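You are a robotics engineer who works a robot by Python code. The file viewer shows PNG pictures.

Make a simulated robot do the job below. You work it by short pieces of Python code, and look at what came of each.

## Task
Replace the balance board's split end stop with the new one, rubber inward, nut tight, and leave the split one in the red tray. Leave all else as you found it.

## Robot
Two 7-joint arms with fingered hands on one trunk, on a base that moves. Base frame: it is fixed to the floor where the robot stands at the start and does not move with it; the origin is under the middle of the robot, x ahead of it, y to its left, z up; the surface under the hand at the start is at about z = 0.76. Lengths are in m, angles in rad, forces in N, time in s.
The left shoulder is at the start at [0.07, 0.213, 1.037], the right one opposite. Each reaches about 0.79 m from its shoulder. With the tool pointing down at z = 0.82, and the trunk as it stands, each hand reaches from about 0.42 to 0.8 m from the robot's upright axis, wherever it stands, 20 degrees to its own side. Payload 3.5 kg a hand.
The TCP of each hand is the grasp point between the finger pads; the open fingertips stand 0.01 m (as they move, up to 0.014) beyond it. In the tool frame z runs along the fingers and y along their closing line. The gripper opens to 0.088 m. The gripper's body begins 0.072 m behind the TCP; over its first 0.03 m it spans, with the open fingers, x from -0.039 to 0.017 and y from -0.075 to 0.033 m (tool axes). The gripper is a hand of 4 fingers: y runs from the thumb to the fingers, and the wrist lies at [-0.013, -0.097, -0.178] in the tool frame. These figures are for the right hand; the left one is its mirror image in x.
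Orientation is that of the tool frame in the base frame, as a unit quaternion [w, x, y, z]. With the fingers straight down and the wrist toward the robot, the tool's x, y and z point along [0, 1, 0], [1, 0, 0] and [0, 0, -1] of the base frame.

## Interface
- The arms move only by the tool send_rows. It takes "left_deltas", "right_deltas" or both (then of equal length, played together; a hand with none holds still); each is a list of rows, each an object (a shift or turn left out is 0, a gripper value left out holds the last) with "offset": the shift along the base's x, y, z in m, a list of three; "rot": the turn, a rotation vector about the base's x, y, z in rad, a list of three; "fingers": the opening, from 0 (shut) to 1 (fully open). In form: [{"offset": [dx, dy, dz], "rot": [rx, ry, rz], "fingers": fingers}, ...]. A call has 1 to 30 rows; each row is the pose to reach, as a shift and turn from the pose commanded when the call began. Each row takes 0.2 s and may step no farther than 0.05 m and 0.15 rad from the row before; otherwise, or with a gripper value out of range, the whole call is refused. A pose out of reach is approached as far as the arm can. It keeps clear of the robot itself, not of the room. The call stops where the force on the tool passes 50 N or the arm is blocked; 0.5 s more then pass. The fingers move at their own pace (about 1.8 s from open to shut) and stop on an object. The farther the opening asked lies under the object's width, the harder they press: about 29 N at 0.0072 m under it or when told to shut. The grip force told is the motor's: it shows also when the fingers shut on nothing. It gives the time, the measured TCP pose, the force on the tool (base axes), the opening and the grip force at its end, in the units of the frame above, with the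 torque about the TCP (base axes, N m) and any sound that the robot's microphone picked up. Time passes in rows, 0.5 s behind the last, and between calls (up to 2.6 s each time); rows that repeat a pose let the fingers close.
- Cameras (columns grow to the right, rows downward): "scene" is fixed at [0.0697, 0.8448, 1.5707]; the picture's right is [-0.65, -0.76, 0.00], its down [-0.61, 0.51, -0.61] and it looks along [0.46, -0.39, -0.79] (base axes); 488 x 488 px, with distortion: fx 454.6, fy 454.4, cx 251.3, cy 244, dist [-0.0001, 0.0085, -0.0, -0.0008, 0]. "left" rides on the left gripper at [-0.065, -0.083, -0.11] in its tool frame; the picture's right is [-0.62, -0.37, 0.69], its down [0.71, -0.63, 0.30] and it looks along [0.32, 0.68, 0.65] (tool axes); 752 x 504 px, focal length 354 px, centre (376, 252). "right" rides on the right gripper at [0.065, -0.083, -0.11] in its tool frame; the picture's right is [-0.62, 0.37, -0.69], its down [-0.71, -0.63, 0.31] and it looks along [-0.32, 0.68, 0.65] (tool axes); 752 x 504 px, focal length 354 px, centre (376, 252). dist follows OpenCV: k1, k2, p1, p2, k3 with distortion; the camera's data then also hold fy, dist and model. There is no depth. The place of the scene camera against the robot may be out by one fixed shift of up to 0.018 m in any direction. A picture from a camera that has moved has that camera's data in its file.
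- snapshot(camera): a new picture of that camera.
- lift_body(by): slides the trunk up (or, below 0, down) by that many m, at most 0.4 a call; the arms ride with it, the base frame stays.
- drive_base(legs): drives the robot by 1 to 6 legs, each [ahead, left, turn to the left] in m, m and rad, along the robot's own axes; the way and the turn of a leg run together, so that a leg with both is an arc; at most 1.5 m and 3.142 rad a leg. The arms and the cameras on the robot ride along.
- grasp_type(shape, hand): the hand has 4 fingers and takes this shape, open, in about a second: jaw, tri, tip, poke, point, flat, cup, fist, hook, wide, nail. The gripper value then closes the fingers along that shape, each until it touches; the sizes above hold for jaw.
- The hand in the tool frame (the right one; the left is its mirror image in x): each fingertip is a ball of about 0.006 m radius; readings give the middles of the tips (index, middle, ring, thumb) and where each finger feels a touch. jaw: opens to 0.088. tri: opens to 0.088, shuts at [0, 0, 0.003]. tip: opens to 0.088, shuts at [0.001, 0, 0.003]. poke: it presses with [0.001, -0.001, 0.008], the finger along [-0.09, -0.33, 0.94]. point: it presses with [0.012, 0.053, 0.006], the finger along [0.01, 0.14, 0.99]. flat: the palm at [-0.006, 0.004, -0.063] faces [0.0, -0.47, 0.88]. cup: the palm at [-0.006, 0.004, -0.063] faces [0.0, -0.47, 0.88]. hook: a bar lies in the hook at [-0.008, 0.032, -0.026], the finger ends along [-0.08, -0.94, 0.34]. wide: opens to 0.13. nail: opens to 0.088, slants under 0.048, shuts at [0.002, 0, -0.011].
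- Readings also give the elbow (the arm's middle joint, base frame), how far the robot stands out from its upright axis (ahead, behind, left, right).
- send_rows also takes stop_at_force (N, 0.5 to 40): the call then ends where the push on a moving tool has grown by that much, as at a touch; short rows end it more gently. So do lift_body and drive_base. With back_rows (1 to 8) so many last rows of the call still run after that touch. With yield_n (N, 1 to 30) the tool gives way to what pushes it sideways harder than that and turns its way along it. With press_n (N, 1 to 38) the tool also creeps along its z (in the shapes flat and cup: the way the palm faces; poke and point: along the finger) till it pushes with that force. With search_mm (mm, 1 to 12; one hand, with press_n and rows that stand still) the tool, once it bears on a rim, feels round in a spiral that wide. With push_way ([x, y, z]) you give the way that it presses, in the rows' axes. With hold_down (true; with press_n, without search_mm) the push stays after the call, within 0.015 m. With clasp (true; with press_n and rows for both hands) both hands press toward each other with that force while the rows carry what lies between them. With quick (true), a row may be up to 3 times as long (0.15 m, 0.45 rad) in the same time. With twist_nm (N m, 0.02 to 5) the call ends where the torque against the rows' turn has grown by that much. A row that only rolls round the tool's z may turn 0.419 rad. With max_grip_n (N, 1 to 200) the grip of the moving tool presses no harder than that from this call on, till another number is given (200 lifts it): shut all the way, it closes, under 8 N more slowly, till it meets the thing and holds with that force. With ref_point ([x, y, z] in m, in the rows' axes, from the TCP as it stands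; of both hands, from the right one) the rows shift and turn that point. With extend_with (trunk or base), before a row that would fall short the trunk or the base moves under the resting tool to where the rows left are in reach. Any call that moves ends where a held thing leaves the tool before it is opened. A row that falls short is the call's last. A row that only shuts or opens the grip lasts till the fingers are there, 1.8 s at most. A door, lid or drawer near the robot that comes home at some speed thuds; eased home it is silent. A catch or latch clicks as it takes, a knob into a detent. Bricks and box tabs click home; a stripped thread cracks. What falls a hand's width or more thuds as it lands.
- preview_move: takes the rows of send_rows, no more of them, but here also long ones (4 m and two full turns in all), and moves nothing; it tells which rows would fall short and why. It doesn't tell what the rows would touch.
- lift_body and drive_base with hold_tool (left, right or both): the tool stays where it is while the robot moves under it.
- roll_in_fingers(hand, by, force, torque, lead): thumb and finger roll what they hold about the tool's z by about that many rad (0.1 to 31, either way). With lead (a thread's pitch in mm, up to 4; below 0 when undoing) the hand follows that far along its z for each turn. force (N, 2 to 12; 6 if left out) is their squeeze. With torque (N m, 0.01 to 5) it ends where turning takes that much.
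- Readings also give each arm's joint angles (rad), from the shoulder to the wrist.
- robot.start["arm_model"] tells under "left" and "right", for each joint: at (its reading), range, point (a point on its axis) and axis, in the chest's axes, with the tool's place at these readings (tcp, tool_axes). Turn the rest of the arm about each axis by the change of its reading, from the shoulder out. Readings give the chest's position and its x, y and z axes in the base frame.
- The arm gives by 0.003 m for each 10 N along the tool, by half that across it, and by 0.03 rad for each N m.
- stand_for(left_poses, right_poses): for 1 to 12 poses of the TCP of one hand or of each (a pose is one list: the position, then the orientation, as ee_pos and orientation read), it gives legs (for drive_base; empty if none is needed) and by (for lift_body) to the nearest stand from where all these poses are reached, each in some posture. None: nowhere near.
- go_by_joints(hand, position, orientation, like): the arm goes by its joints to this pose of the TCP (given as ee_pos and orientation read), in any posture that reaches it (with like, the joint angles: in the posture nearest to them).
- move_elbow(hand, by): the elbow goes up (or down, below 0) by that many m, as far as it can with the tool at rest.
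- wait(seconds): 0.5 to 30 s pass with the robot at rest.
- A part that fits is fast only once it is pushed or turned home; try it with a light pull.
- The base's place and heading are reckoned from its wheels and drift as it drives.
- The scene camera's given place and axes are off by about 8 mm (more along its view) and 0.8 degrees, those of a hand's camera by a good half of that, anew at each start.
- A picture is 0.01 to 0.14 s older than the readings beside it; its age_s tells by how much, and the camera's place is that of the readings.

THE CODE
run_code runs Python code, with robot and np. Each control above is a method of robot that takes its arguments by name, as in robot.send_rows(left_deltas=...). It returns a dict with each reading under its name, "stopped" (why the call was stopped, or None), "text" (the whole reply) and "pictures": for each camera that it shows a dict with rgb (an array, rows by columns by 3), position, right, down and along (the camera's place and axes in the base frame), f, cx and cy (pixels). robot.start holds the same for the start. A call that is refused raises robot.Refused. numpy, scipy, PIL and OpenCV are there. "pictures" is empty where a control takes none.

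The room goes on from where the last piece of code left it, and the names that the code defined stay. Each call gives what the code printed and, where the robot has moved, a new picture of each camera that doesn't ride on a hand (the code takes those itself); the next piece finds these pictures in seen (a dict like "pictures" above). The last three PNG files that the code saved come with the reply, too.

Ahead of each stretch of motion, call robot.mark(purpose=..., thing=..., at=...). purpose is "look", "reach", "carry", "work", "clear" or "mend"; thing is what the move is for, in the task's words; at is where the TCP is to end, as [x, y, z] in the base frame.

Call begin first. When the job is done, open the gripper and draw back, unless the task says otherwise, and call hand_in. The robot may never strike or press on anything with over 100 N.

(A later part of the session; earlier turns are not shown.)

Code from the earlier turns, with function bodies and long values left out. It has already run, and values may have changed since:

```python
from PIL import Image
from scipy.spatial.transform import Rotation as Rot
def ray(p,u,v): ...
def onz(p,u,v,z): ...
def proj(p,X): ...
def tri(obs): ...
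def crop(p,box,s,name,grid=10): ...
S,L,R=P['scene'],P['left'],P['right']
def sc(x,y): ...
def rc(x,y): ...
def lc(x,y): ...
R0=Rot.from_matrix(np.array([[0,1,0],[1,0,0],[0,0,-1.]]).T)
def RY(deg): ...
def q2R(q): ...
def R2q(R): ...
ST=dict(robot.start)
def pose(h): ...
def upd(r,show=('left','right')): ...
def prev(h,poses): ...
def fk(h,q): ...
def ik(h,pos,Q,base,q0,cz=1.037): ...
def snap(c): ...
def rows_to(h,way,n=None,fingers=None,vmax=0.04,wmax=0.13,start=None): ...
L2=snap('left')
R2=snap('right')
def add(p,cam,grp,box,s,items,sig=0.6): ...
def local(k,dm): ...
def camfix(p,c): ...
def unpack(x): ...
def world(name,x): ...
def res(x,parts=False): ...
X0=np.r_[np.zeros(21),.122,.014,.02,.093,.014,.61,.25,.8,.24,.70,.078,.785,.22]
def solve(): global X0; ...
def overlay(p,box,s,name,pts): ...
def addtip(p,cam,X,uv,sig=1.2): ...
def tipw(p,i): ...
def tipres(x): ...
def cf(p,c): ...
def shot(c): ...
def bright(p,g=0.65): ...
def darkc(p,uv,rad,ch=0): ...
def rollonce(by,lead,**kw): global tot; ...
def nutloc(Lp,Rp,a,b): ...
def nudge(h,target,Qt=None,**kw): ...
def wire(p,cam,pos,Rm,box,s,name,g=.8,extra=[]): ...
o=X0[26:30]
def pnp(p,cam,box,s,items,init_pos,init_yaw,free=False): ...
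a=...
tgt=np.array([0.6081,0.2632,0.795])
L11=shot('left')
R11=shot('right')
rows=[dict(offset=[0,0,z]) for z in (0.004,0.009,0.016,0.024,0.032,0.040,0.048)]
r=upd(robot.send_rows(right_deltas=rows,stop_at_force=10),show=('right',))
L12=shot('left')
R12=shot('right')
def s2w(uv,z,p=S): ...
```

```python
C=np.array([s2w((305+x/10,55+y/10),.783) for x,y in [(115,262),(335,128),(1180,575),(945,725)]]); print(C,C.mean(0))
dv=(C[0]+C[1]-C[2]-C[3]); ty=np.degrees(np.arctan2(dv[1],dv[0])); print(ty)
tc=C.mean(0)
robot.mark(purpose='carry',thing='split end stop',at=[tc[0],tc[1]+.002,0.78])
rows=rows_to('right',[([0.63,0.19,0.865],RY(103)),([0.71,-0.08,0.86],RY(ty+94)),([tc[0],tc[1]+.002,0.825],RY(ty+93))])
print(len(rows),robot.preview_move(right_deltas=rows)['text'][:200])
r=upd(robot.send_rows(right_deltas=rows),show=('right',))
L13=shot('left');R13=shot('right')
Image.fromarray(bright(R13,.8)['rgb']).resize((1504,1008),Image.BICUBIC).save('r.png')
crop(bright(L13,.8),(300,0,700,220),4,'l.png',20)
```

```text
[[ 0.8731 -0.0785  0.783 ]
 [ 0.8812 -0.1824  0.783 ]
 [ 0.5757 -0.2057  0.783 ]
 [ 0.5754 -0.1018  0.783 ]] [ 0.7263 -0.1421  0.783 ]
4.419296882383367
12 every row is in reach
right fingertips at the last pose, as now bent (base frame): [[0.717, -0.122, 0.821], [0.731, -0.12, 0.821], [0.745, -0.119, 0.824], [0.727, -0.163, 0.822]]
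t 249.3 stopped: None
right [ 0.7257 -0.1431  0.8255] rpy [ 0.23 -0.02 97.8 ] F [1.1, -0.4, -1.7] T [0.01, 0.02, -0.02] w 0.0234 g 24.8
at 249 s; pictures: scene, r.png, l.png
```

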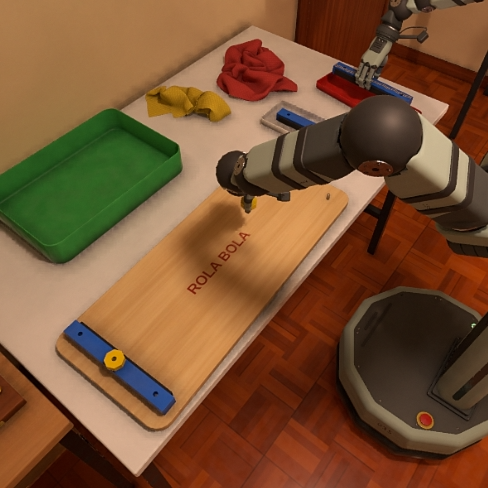

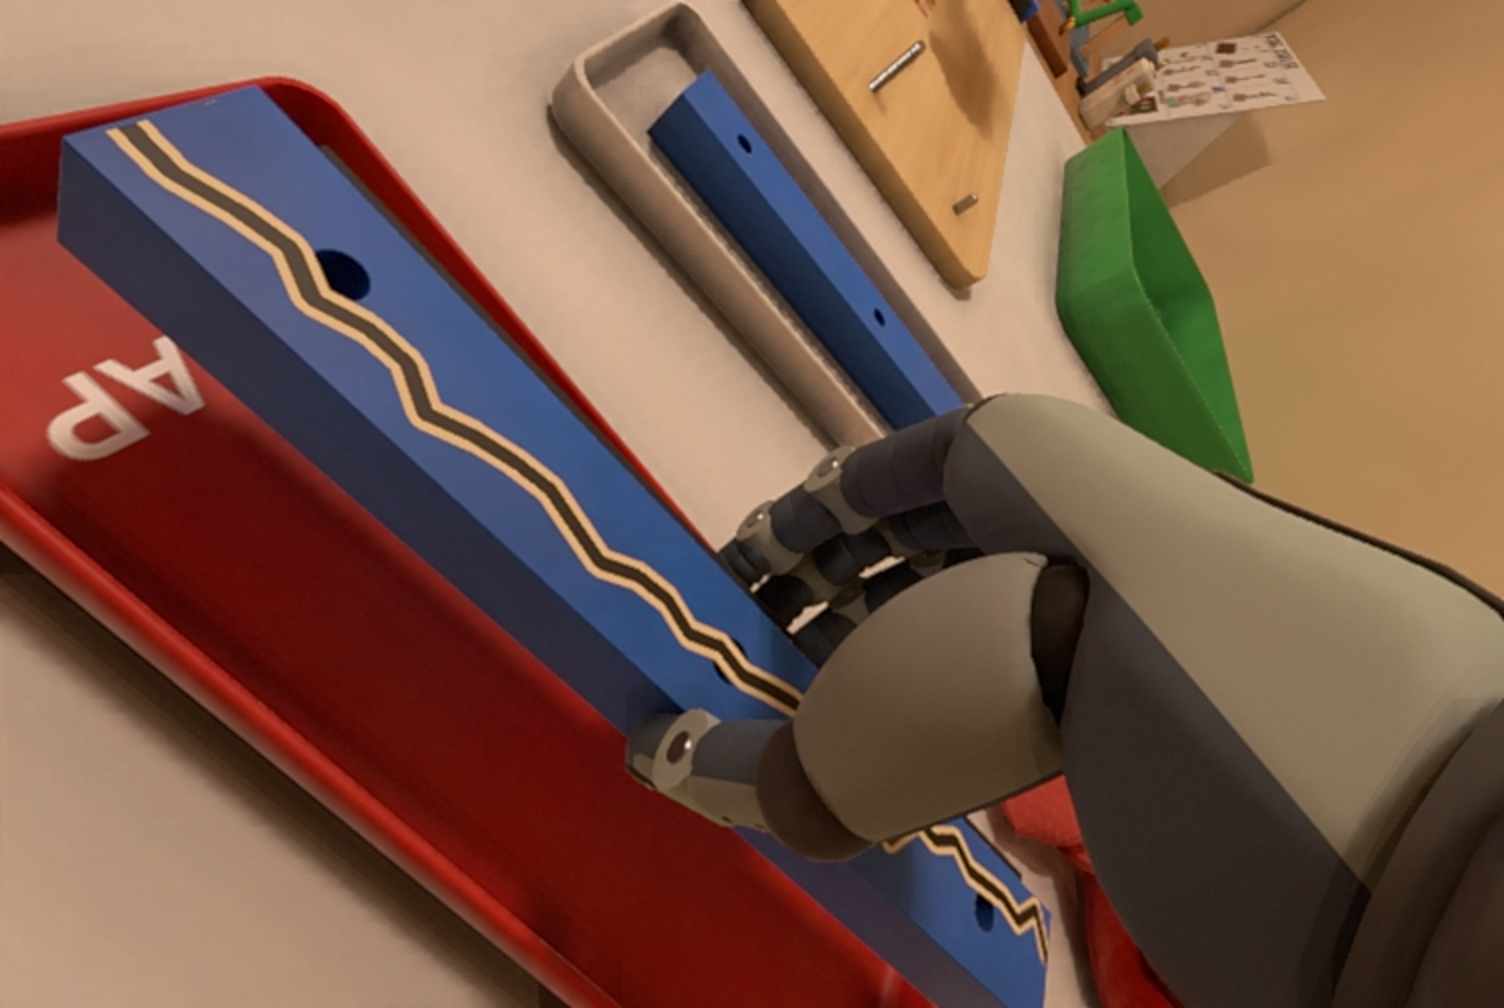

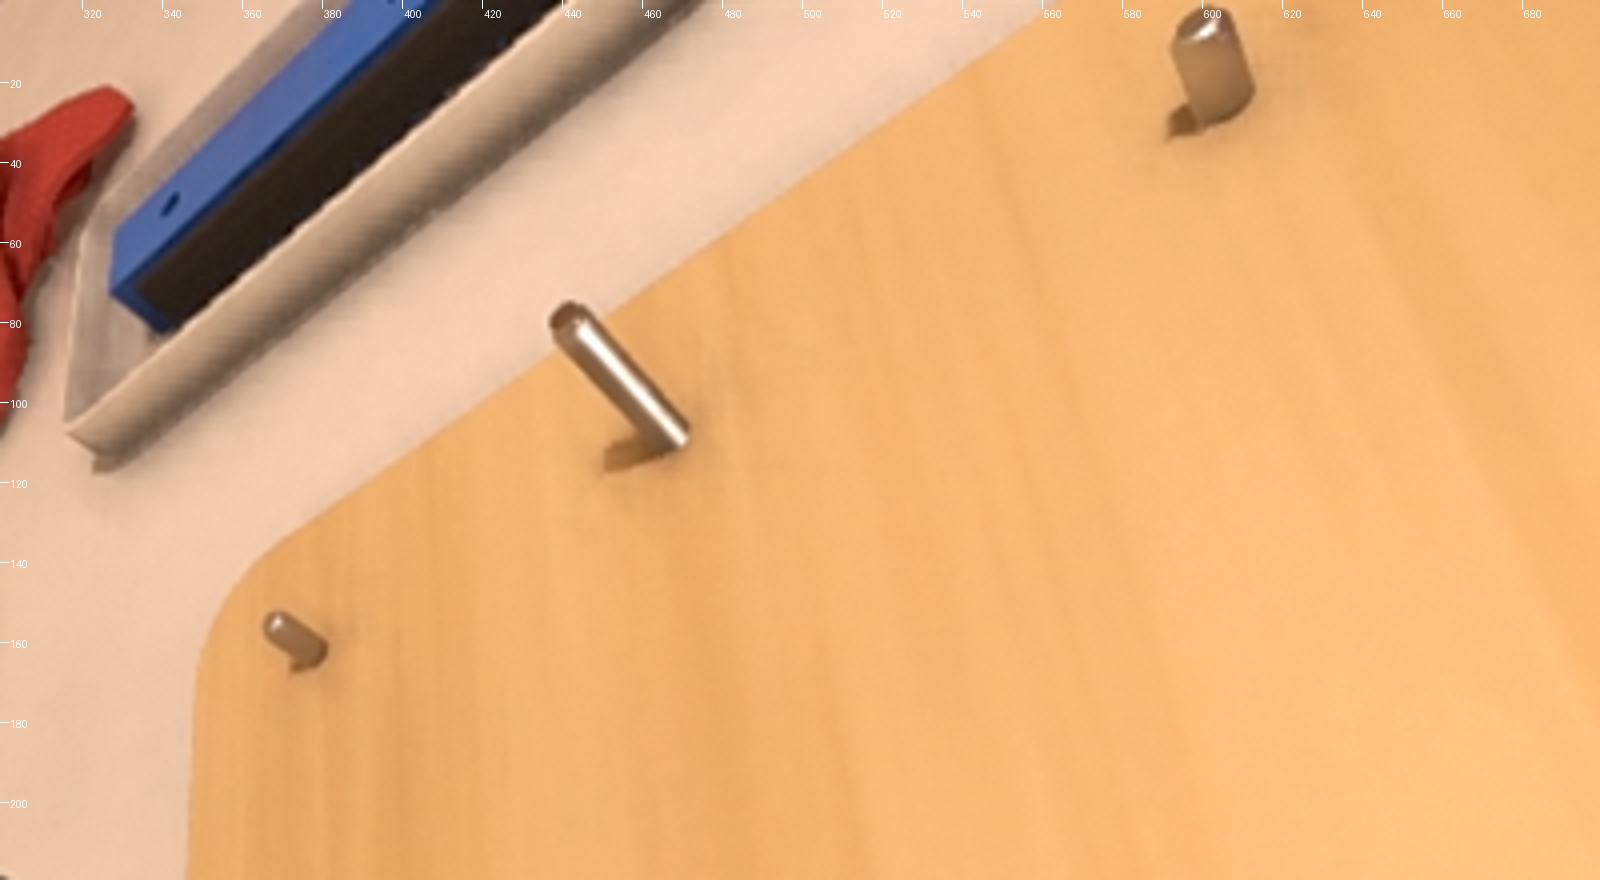

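```python
b=pnp(R13,'right',(0,0),2,{'NL':(258,85),'NR':(64,137),'NRb':(57,238),'FL':(1053,915),'f':(984,914),'n':(338,274)},pose('right')[0]+[0,0,.007],0.1,free=True)
q=cf(R13,'right')
for nm,pts in dict(nearend=[(0,128),(200,88)],left=[(350,118),(500,295),(690,522)],right=[(0,495),(300,760),(575,1000)]).items():
    print(nm,[onz(q,x/2,y/2,.783)[:2] for x,y in pts])
dm=X0[21:26]; print([ (b[0]+b[1].apply(local(k,dm))) for k in ('NLb','NRb','FLb','FRb')])
```

```text
pnp [ 0.7275 -0.1456  0.8315] yaw,roll,pitch [ 7.9   0.02 -0.88] res px [-1.  -0.   0.2 -0.3  0.5 -0.2 -0.6  0.3  0.7 -0.1  0.2  0.4]
 in tool [-0.0014 -0.0027 -0.006 ] axes x [-0.9998  0.0017 -0.0194] z [ 0.0194 -0.     -0.9998]
nearend [array([ 0.5739, -0.1625]), array([ 0.5705, -0.1251])]
left [array([ 0.5816, -0.0968]), array([ 0.6339, -0.0926]), array([ 0.7151, -0.0867])]
right [array([ 0.6307, -0.2004]), array([ 0.6924, -0.1973]), array([ 0.767 , -0.1932])]
[array([ 0.6026, -0.1482,  0.8066]), array([ 0.6067, -0.1771,  0.8066]), array([ 0.8491, -0.114 ,  0.8104]), array([ 0.8531, -0.143 ,  0.8104])]
at 249 s; pictures: none, as the robot has not moved
```

```python
robot.mark(purpose='carry',thing='split end stop',at=[0.726,-0.142,0.781])
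rv=[0,0,-0.05]
rows=[dict(offset=[0,0.0005,-0.010],rot=[0,0,-0.025]),dict(offset=[0,0.001,-0.022],rot=rv),dict(offset=[0,0.001,-0.034],rot=rv)]+[dict(offset=[0,0.001,-z],rot=rv) for z in (0.038,0.041,0.044,0.047,0.050)]
r=upd(robot.send_rows(right_deltas=rows,stop_at_force=3),show=('right',)); print(r.get('right_touch'))
R14=shot('right')
Image.fromarray(bright(R14,.8)['rgb']).save('r.png')
```

```text
t 252.1 stopped: stopped in row 8 (right hand): the force on the tool changed by as much as was asked; the commanded pose now lies on the row's line, as far along as the tool got
right [ 0.7251 -0.1407  0.782 ] rpy [ 0.22 -0.12 94.59] F [0.0, 0.5, 0.1] T [-0.02, 0.0, -0.01] w 0.0234 g 25.0
[[0.0046, 0.0157, 0.0033], [-0.009, 0.0165, 0.0034], [-0.023, 0.0155, -0.0004], [-0.0001, -0.0191, 0.0032]]
at 252 s; pictures: scene, r.png
```

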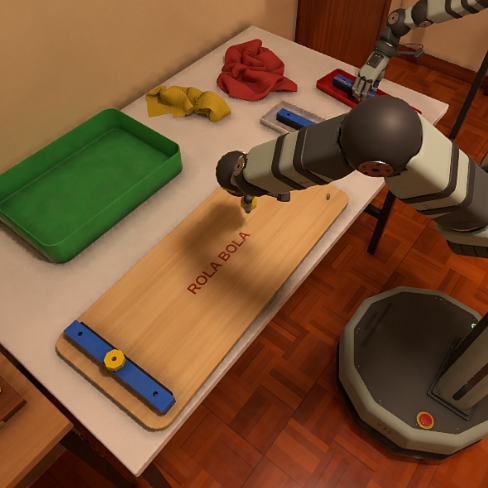

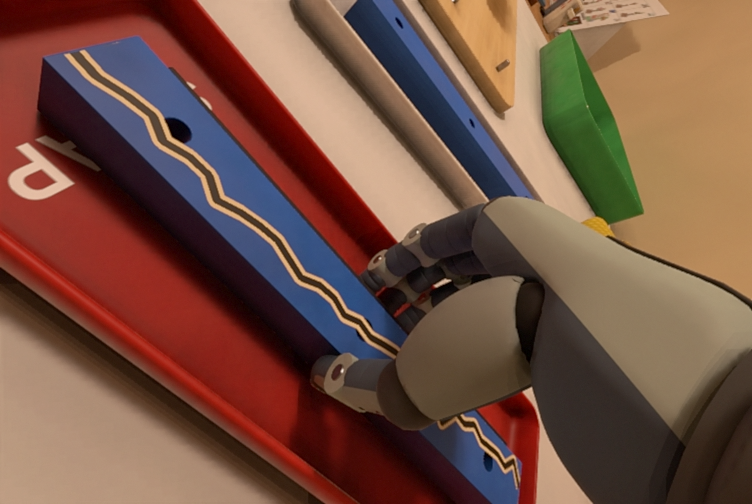

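```python
p,Q=pose('right')
robot.mark(purpose='clear',thing='split end stop',at=[p[0],p[1],0.83])
upd(robot.send_rows(right_deltas=[dict(fingers=0.56)]),show=None)
nw=X0[30:34]; ny=np.degrees(nw[3]); gt=nw[:3]+0.002*np.array([-np.sin(nw[3]),np.cos(nw[3]),0])
robot.mark(purpose='reach',thing='new end stop',at=[gt[0],gt[1],0.825])
p,Q=pose('right')
rows=rows_to('right',[([p[0],p[1],0.822],None),([p[0]-.003,p[1]+.05,0.845],RY(97)),([gt[0],gt[1]-.03,0.842],RY(ny+90)),([gt[0],gt[1],0.825],RY(ny+90))],vmax=0.035)
r=upd(robot.send_rows(right_deltas=rows),show=('right',))
R15=shot('right'); L15=shot('left')
wire(R15,'right',nw[:3],Rot.from_euler('z',nw[3]),(0,60,500,504),3,'r.png')
crop(bright(snap('scene'),.8),(305,45,435,145),8,'s.png',10)
```

```text
t 257.1 stopped: None
right [0.7122 0.0812 0.8235] rpy [  0.11  -0.01 103.21] F [0.7, -0.5, 0.3] T [0.01, -0.01, -0.01] w 0.0502 g 0.1
at 257 s; pictures: scene, r.png, s.png
```

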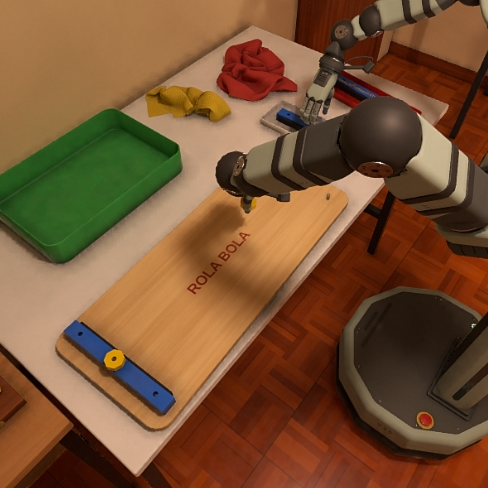

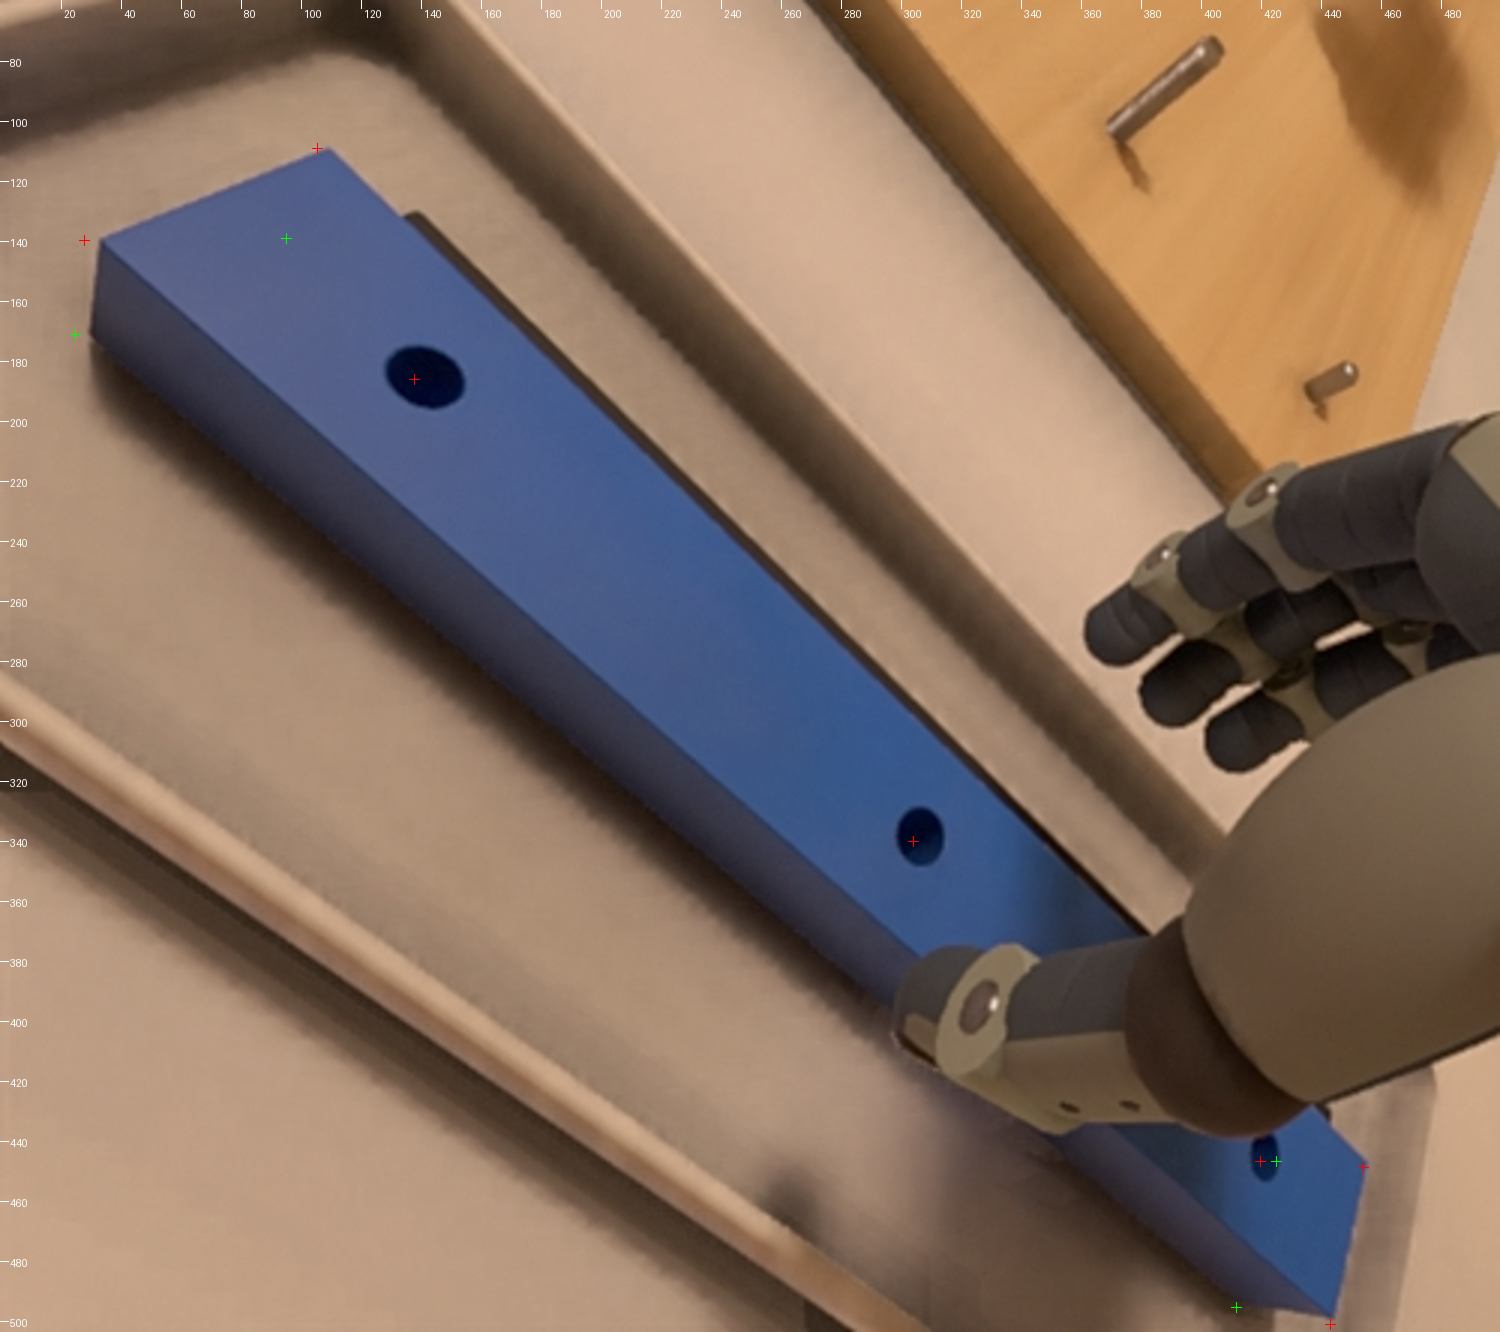

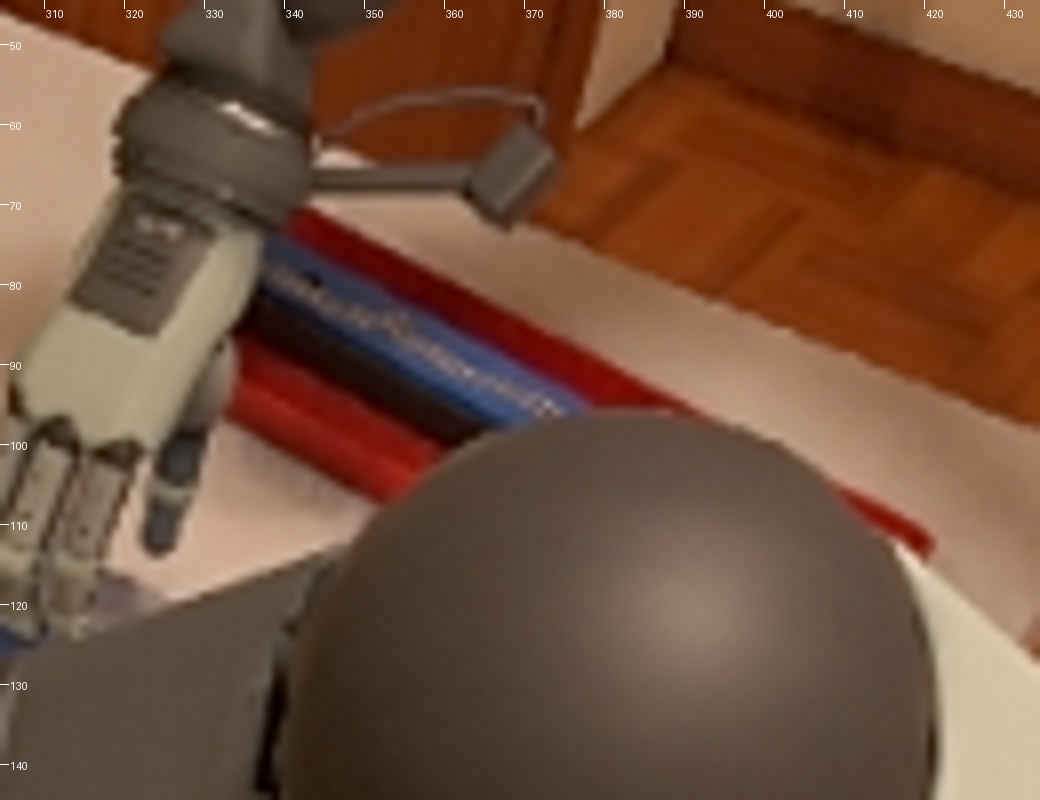

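```python
c=pnp(R15,'right',(0,60),3,{'NL':(331,147),'NR':(101,239),'NRb':(89,337),'FL':(1368,1162),'FR':(1334,1318),'n':(424,376),'m':(920,836),'f':(1265,1156)},nw[:3],nw[3])
ny=c[1].as_euler('xyz',degrees=True)[2]
tgt=c[0]+c[1].apply([0,0.0025,-0.0075]); print(tgt,ny)
robot.mark(purpose='reach',thing='new end stop',at=tgt.tolist())
rows=rows_to('right',[(tgt+[0,0,.02],RY(ny+90)),(tgt,RY(ny+90))],vmax=0.016)
rows.append(dict(rows[-1],fingers=0.0))
r=upd(robot.send_rows(right_deltas=rows,max_grip_n=28),show=('right',)); print(r.get('right_touch'),r['right_fingertips'])
R16=shot('right')
wire(R16,'right',c[0],c[1],(0,0,752,504),2,'r.png')
```

```text
pnp [0.7116 0.0804 0.788 ] yaw,roll,pitch [13.07 -0.08 -0.11] res px [-0.6  0.5 -0.1  0.3  0.3 -1.3 -0.1 -0.1  0.2  0.1  0.4  0.4  0.1  0.1
  0.  -0.1]
 in tool [ 0.0007 -0.0006  0.0355] axes x [-1.     -0.0024 -0.0039] z [ 0.0039  0.0016 -1.    ]
[0.711  0.0828 0.7805] 13.072744162249059
t 259.9 stopped: None
right [0.7095 0.0834 0.7813] rpy [  0.11  -0.01 103.21] F [-0.5, -0.8, 0.2] T [-0.02, 0.04, 0.01] w 0.0238 g 28.3
[[0.0034, 0.0159, 0.0024], [-0.0088, 0.0156, 0.0036], [-0.0231, 0.0147, -0.0002], [0.0005, -0.0182, 0.0029]] [[0.003, 0.0197, 0.0025], [-0.0097, 0.0194, 0.0032], [-0.023, 0.0182, 0.0004], [0.0018, -0.0219, 0.0032]]
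at 260 s; pictures: scene, r.png
```

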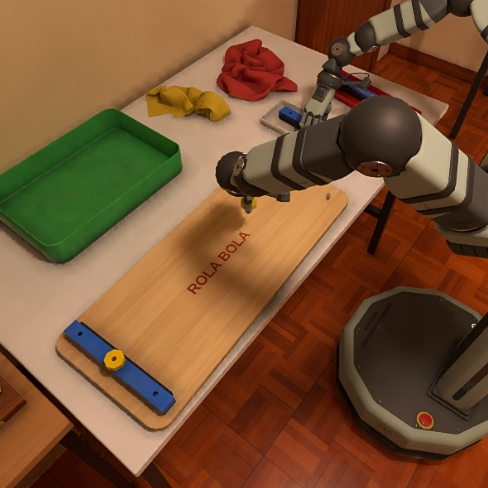

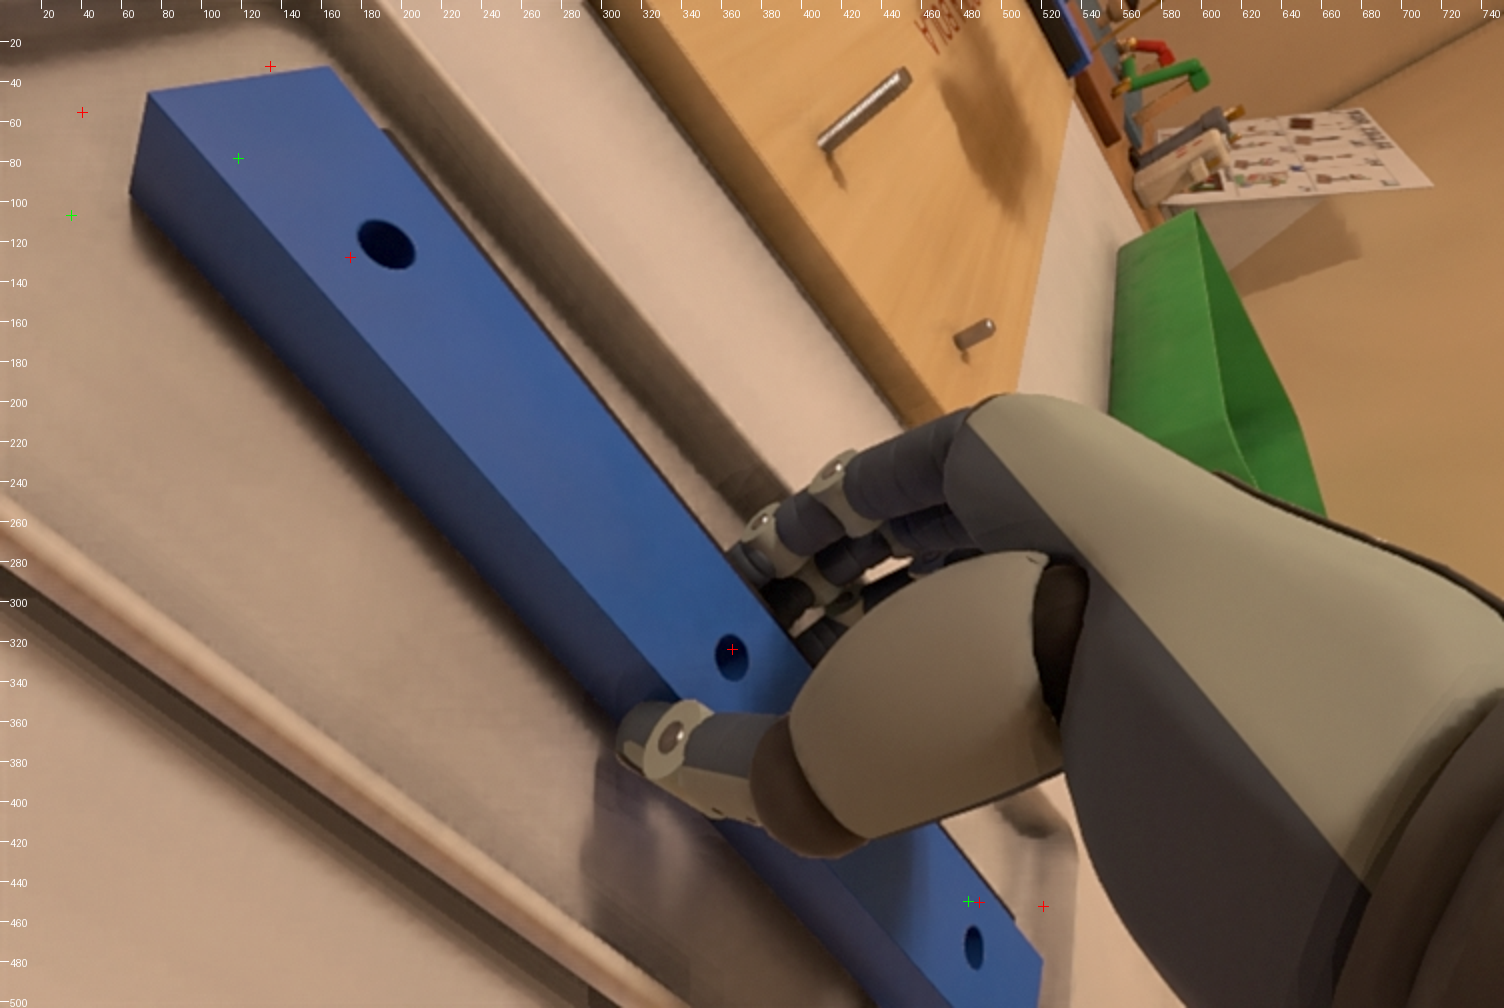

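```python
d=pnp(R16,'right',(0,0),2,{'NL':(329,66),'NR':(148,93),'NRb':(129,194),'FL':(1044,961),'f':(974,947),'n':(386,244),'m':(731,657)},c[0],0.15,free=True)
OLD=np.array([0.6084,0.2607,0.8022]); OLDR=Rot.from_euler('z',14.2,degrees=True)
def toolfor(rel,relR,pos,Rm):
    Q=Rm*relR.inv(); return pos-Q.apply(rel),Q
hp,hQ=toolfor(d[2],d[3],OLD+[0,0,0.046],OLDR); print(hp,(hQ*R0.inv()).as_euler('xyz',degrees=True))
p,Q=pose('right')
hy=(hQ*R0.inv()).as_euler('xyz',degrees=True)[2]
robot.mark(purpose='carry',thing='new end stop',at=hp.tolist())
rows=rows_to('right',[([p[0],p[1],0.815],None),([p[0]-.02,p[1]+.035,0.85],RY(104.5)),([hp[0]+.012,hp[1]-.02,0.856],RY(hy)),(hp,RY(hy))],vmax=0.025)
r=upd(robot.send_rows(right_deltas=rows),show=('right',)); print(r.get('right_touch'))
R17=shot('right'); L17=shot('left')
Image.fromarray(bright(R17,.8)['rgb']).resize((1504,1008),Image.BICUBIC).save('r.png')
crop(bright(L17,.8),(280,0,680,220),4,'l.png',20)
```

```text
pnp [0.7124 0.0788 0.7883] yaw,roll,pitch [ 7.96  0.15 -0.2 ] res px [-0.6  0.3  0.1  0.1  0.4 -0.9 -0.  -0.5  0.2  0.4 -0.1  0.4  0.1  0.2]
 in tool [-0.0017 -0.0052 -0.007 ] axes x [-0.9958 -0.0915 -0.0055] z [ 0.0057 -0.002  -1.    ]
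[0.605  0.265  0.8412] [  0.3251   0.1165 109.4499]
t 263.0 stopped: None
right [0.6058 0.2638 0.8411] rpy [ -0.47  -0.04 109.23] F [-0.3, 0.5, -2.1] T [0.0, 0.02, 0.01] w 0.0233 g 28.2
[[0.0043, 0.0168, 0.0028], [-0.0099, 0.016, 0.0032], [-0.0232, 0.0156, -0.0007], [-0.001, -0.0185, 0.0025]]
at 263 s; pictures: scene, r.png, l.png
```

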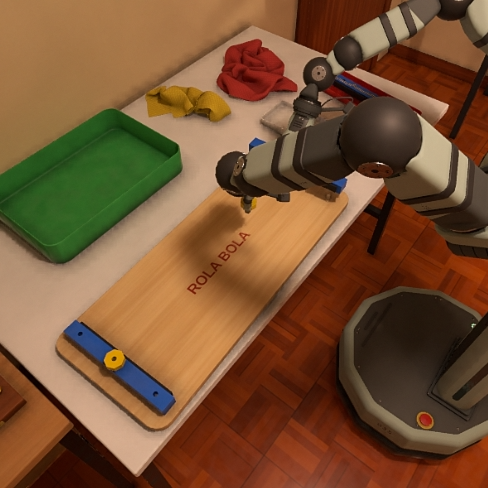

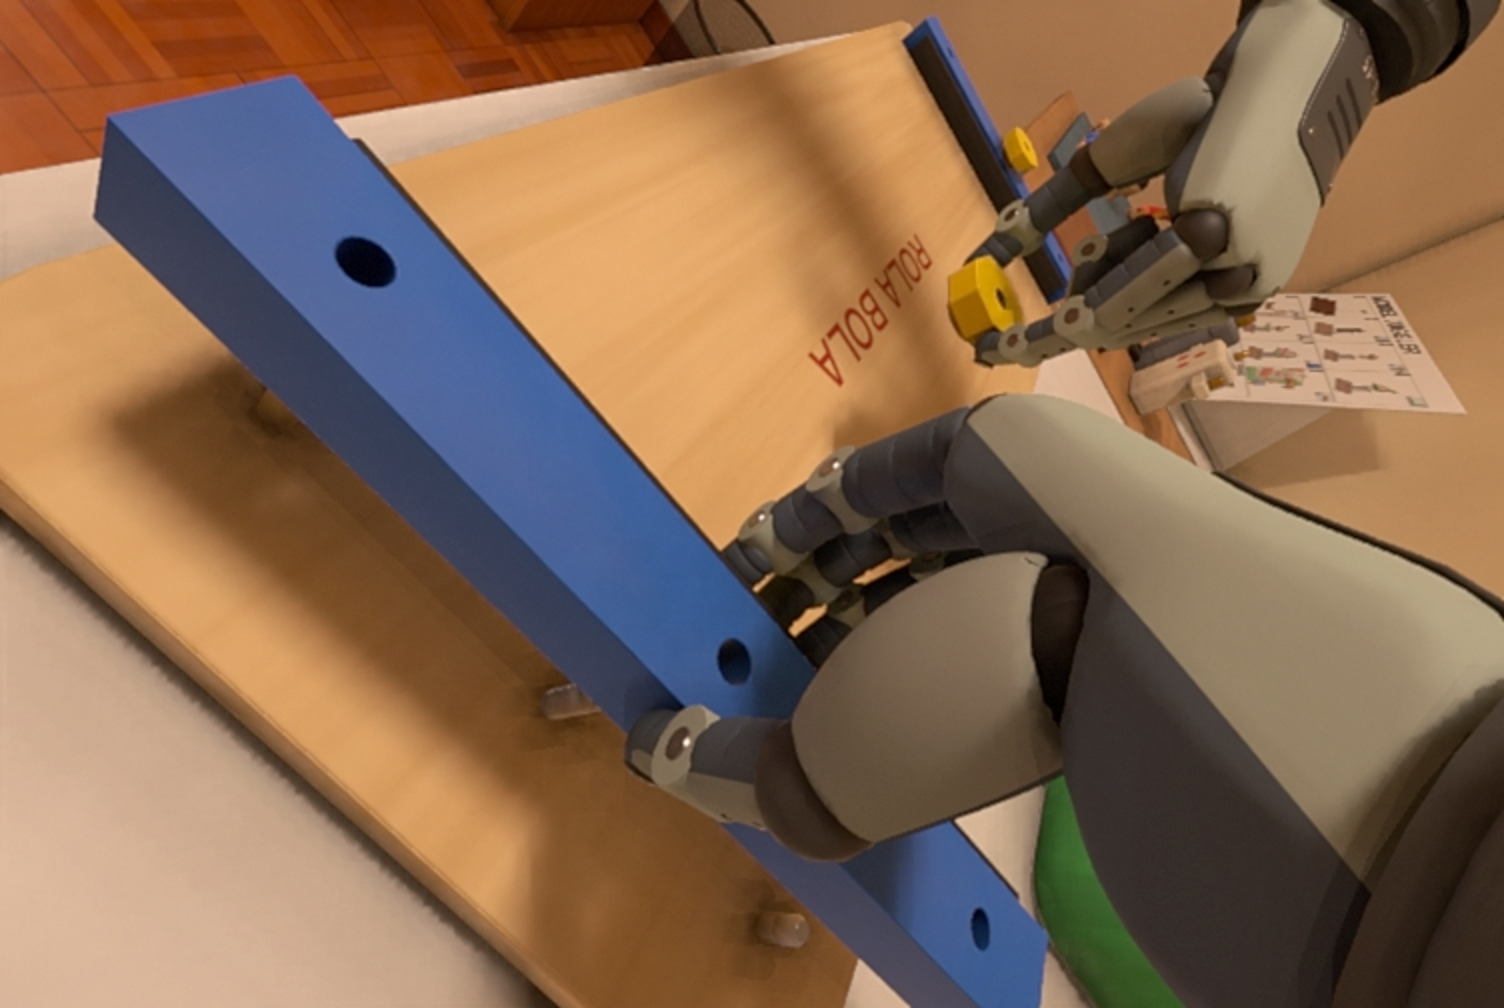

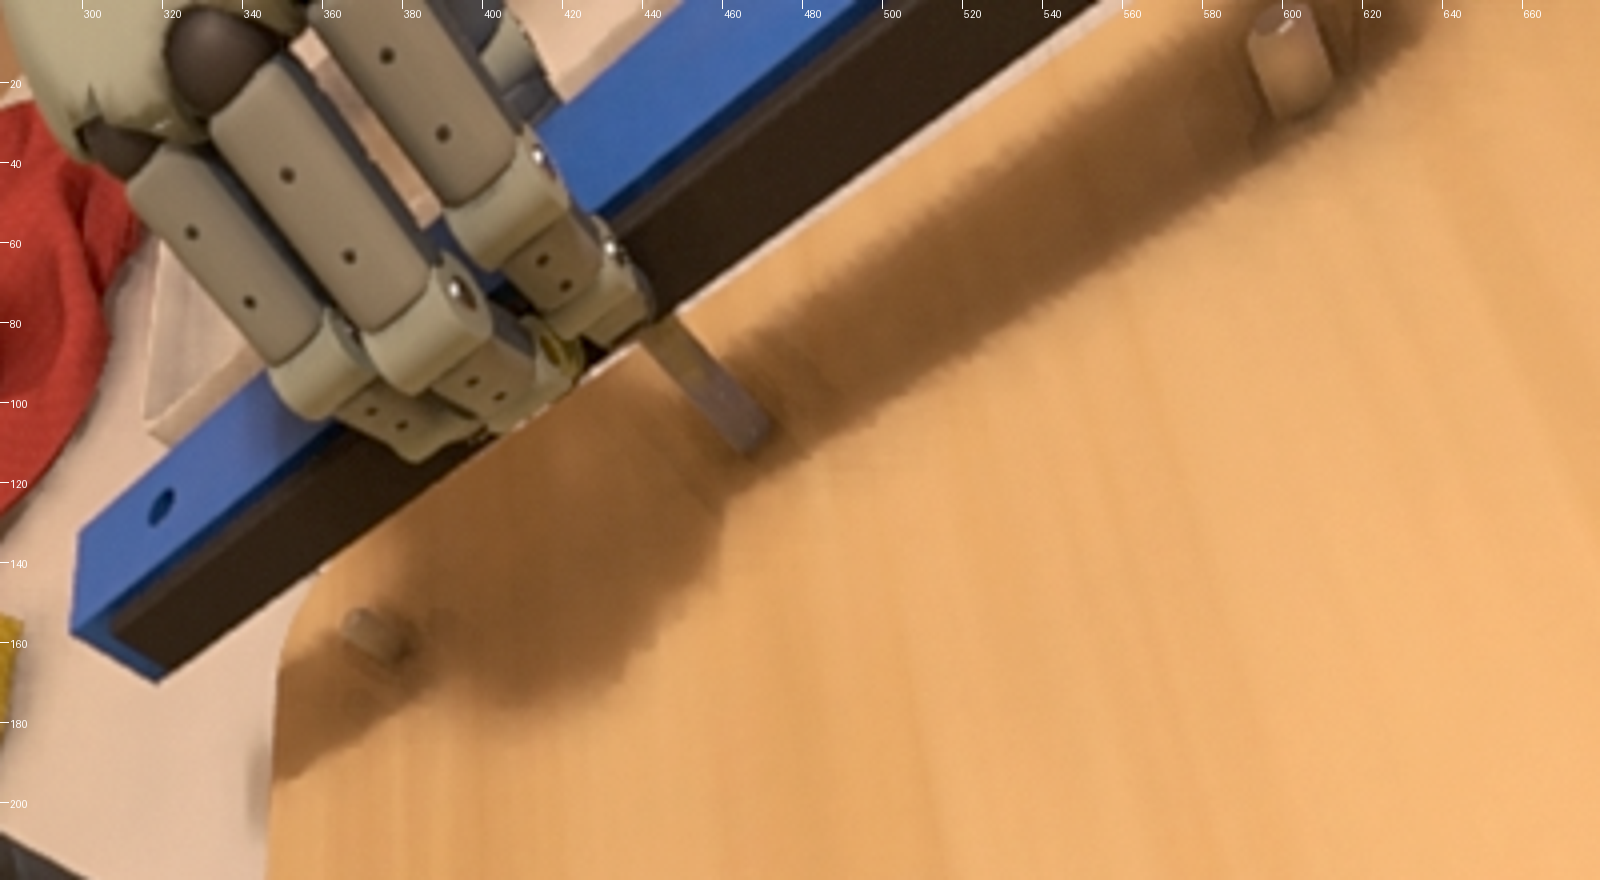

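```python
e=pnp(R17,'right',(0,0),2,{'NL':(296,74),'NR':(107,118),'NRb':(94,217),'FL':(1049,934),'f':(981,928),'n':(365,262),'m':(734,661)},OLD+[0,0,.046],0.25,free=True)
def pins(pos=OLD,Rm=OLDR):
    dm=X0[21:26]; out=[]
    for k,h in (('n',.015),('m',.035),('f',.015)):
        b_=pos+Rm.apply(local(k,dm))-[0,0,dm[2]]; out+= [b_,b_+[0,0,h]]
    return out
wire(R17,'right',e[0],e[1],(100,170,430,500),4,'r.png',g=.55,extra=pins())
wire(L17,'left',e[0],e[1],(280,0,640,190),4,'l.png',g=.6,extra=pins())
wire(L13,'left',OLD,OLDR,(280,0,640,190),4,'s.png',g=.9,extra=pins())
```

```text
pnp [0.6093 0.2613 0.8477] yaw,roll,pitch [17.17  0.83 -0.74] res px [-1.2  0.4  0.2 -0.4  0.7 -0.3 -0.3 -0.   0.1  0.   0.1  0.1  0.4  0.3]
 in tool [-0.0025 -0.0035 -0.0066] axes x [-0.9993 -0.0359 -0.0048] z [ 0.0053 -0.0133 -0.9999]
at 263 s; pictures: r.png, l.png, s.png
```

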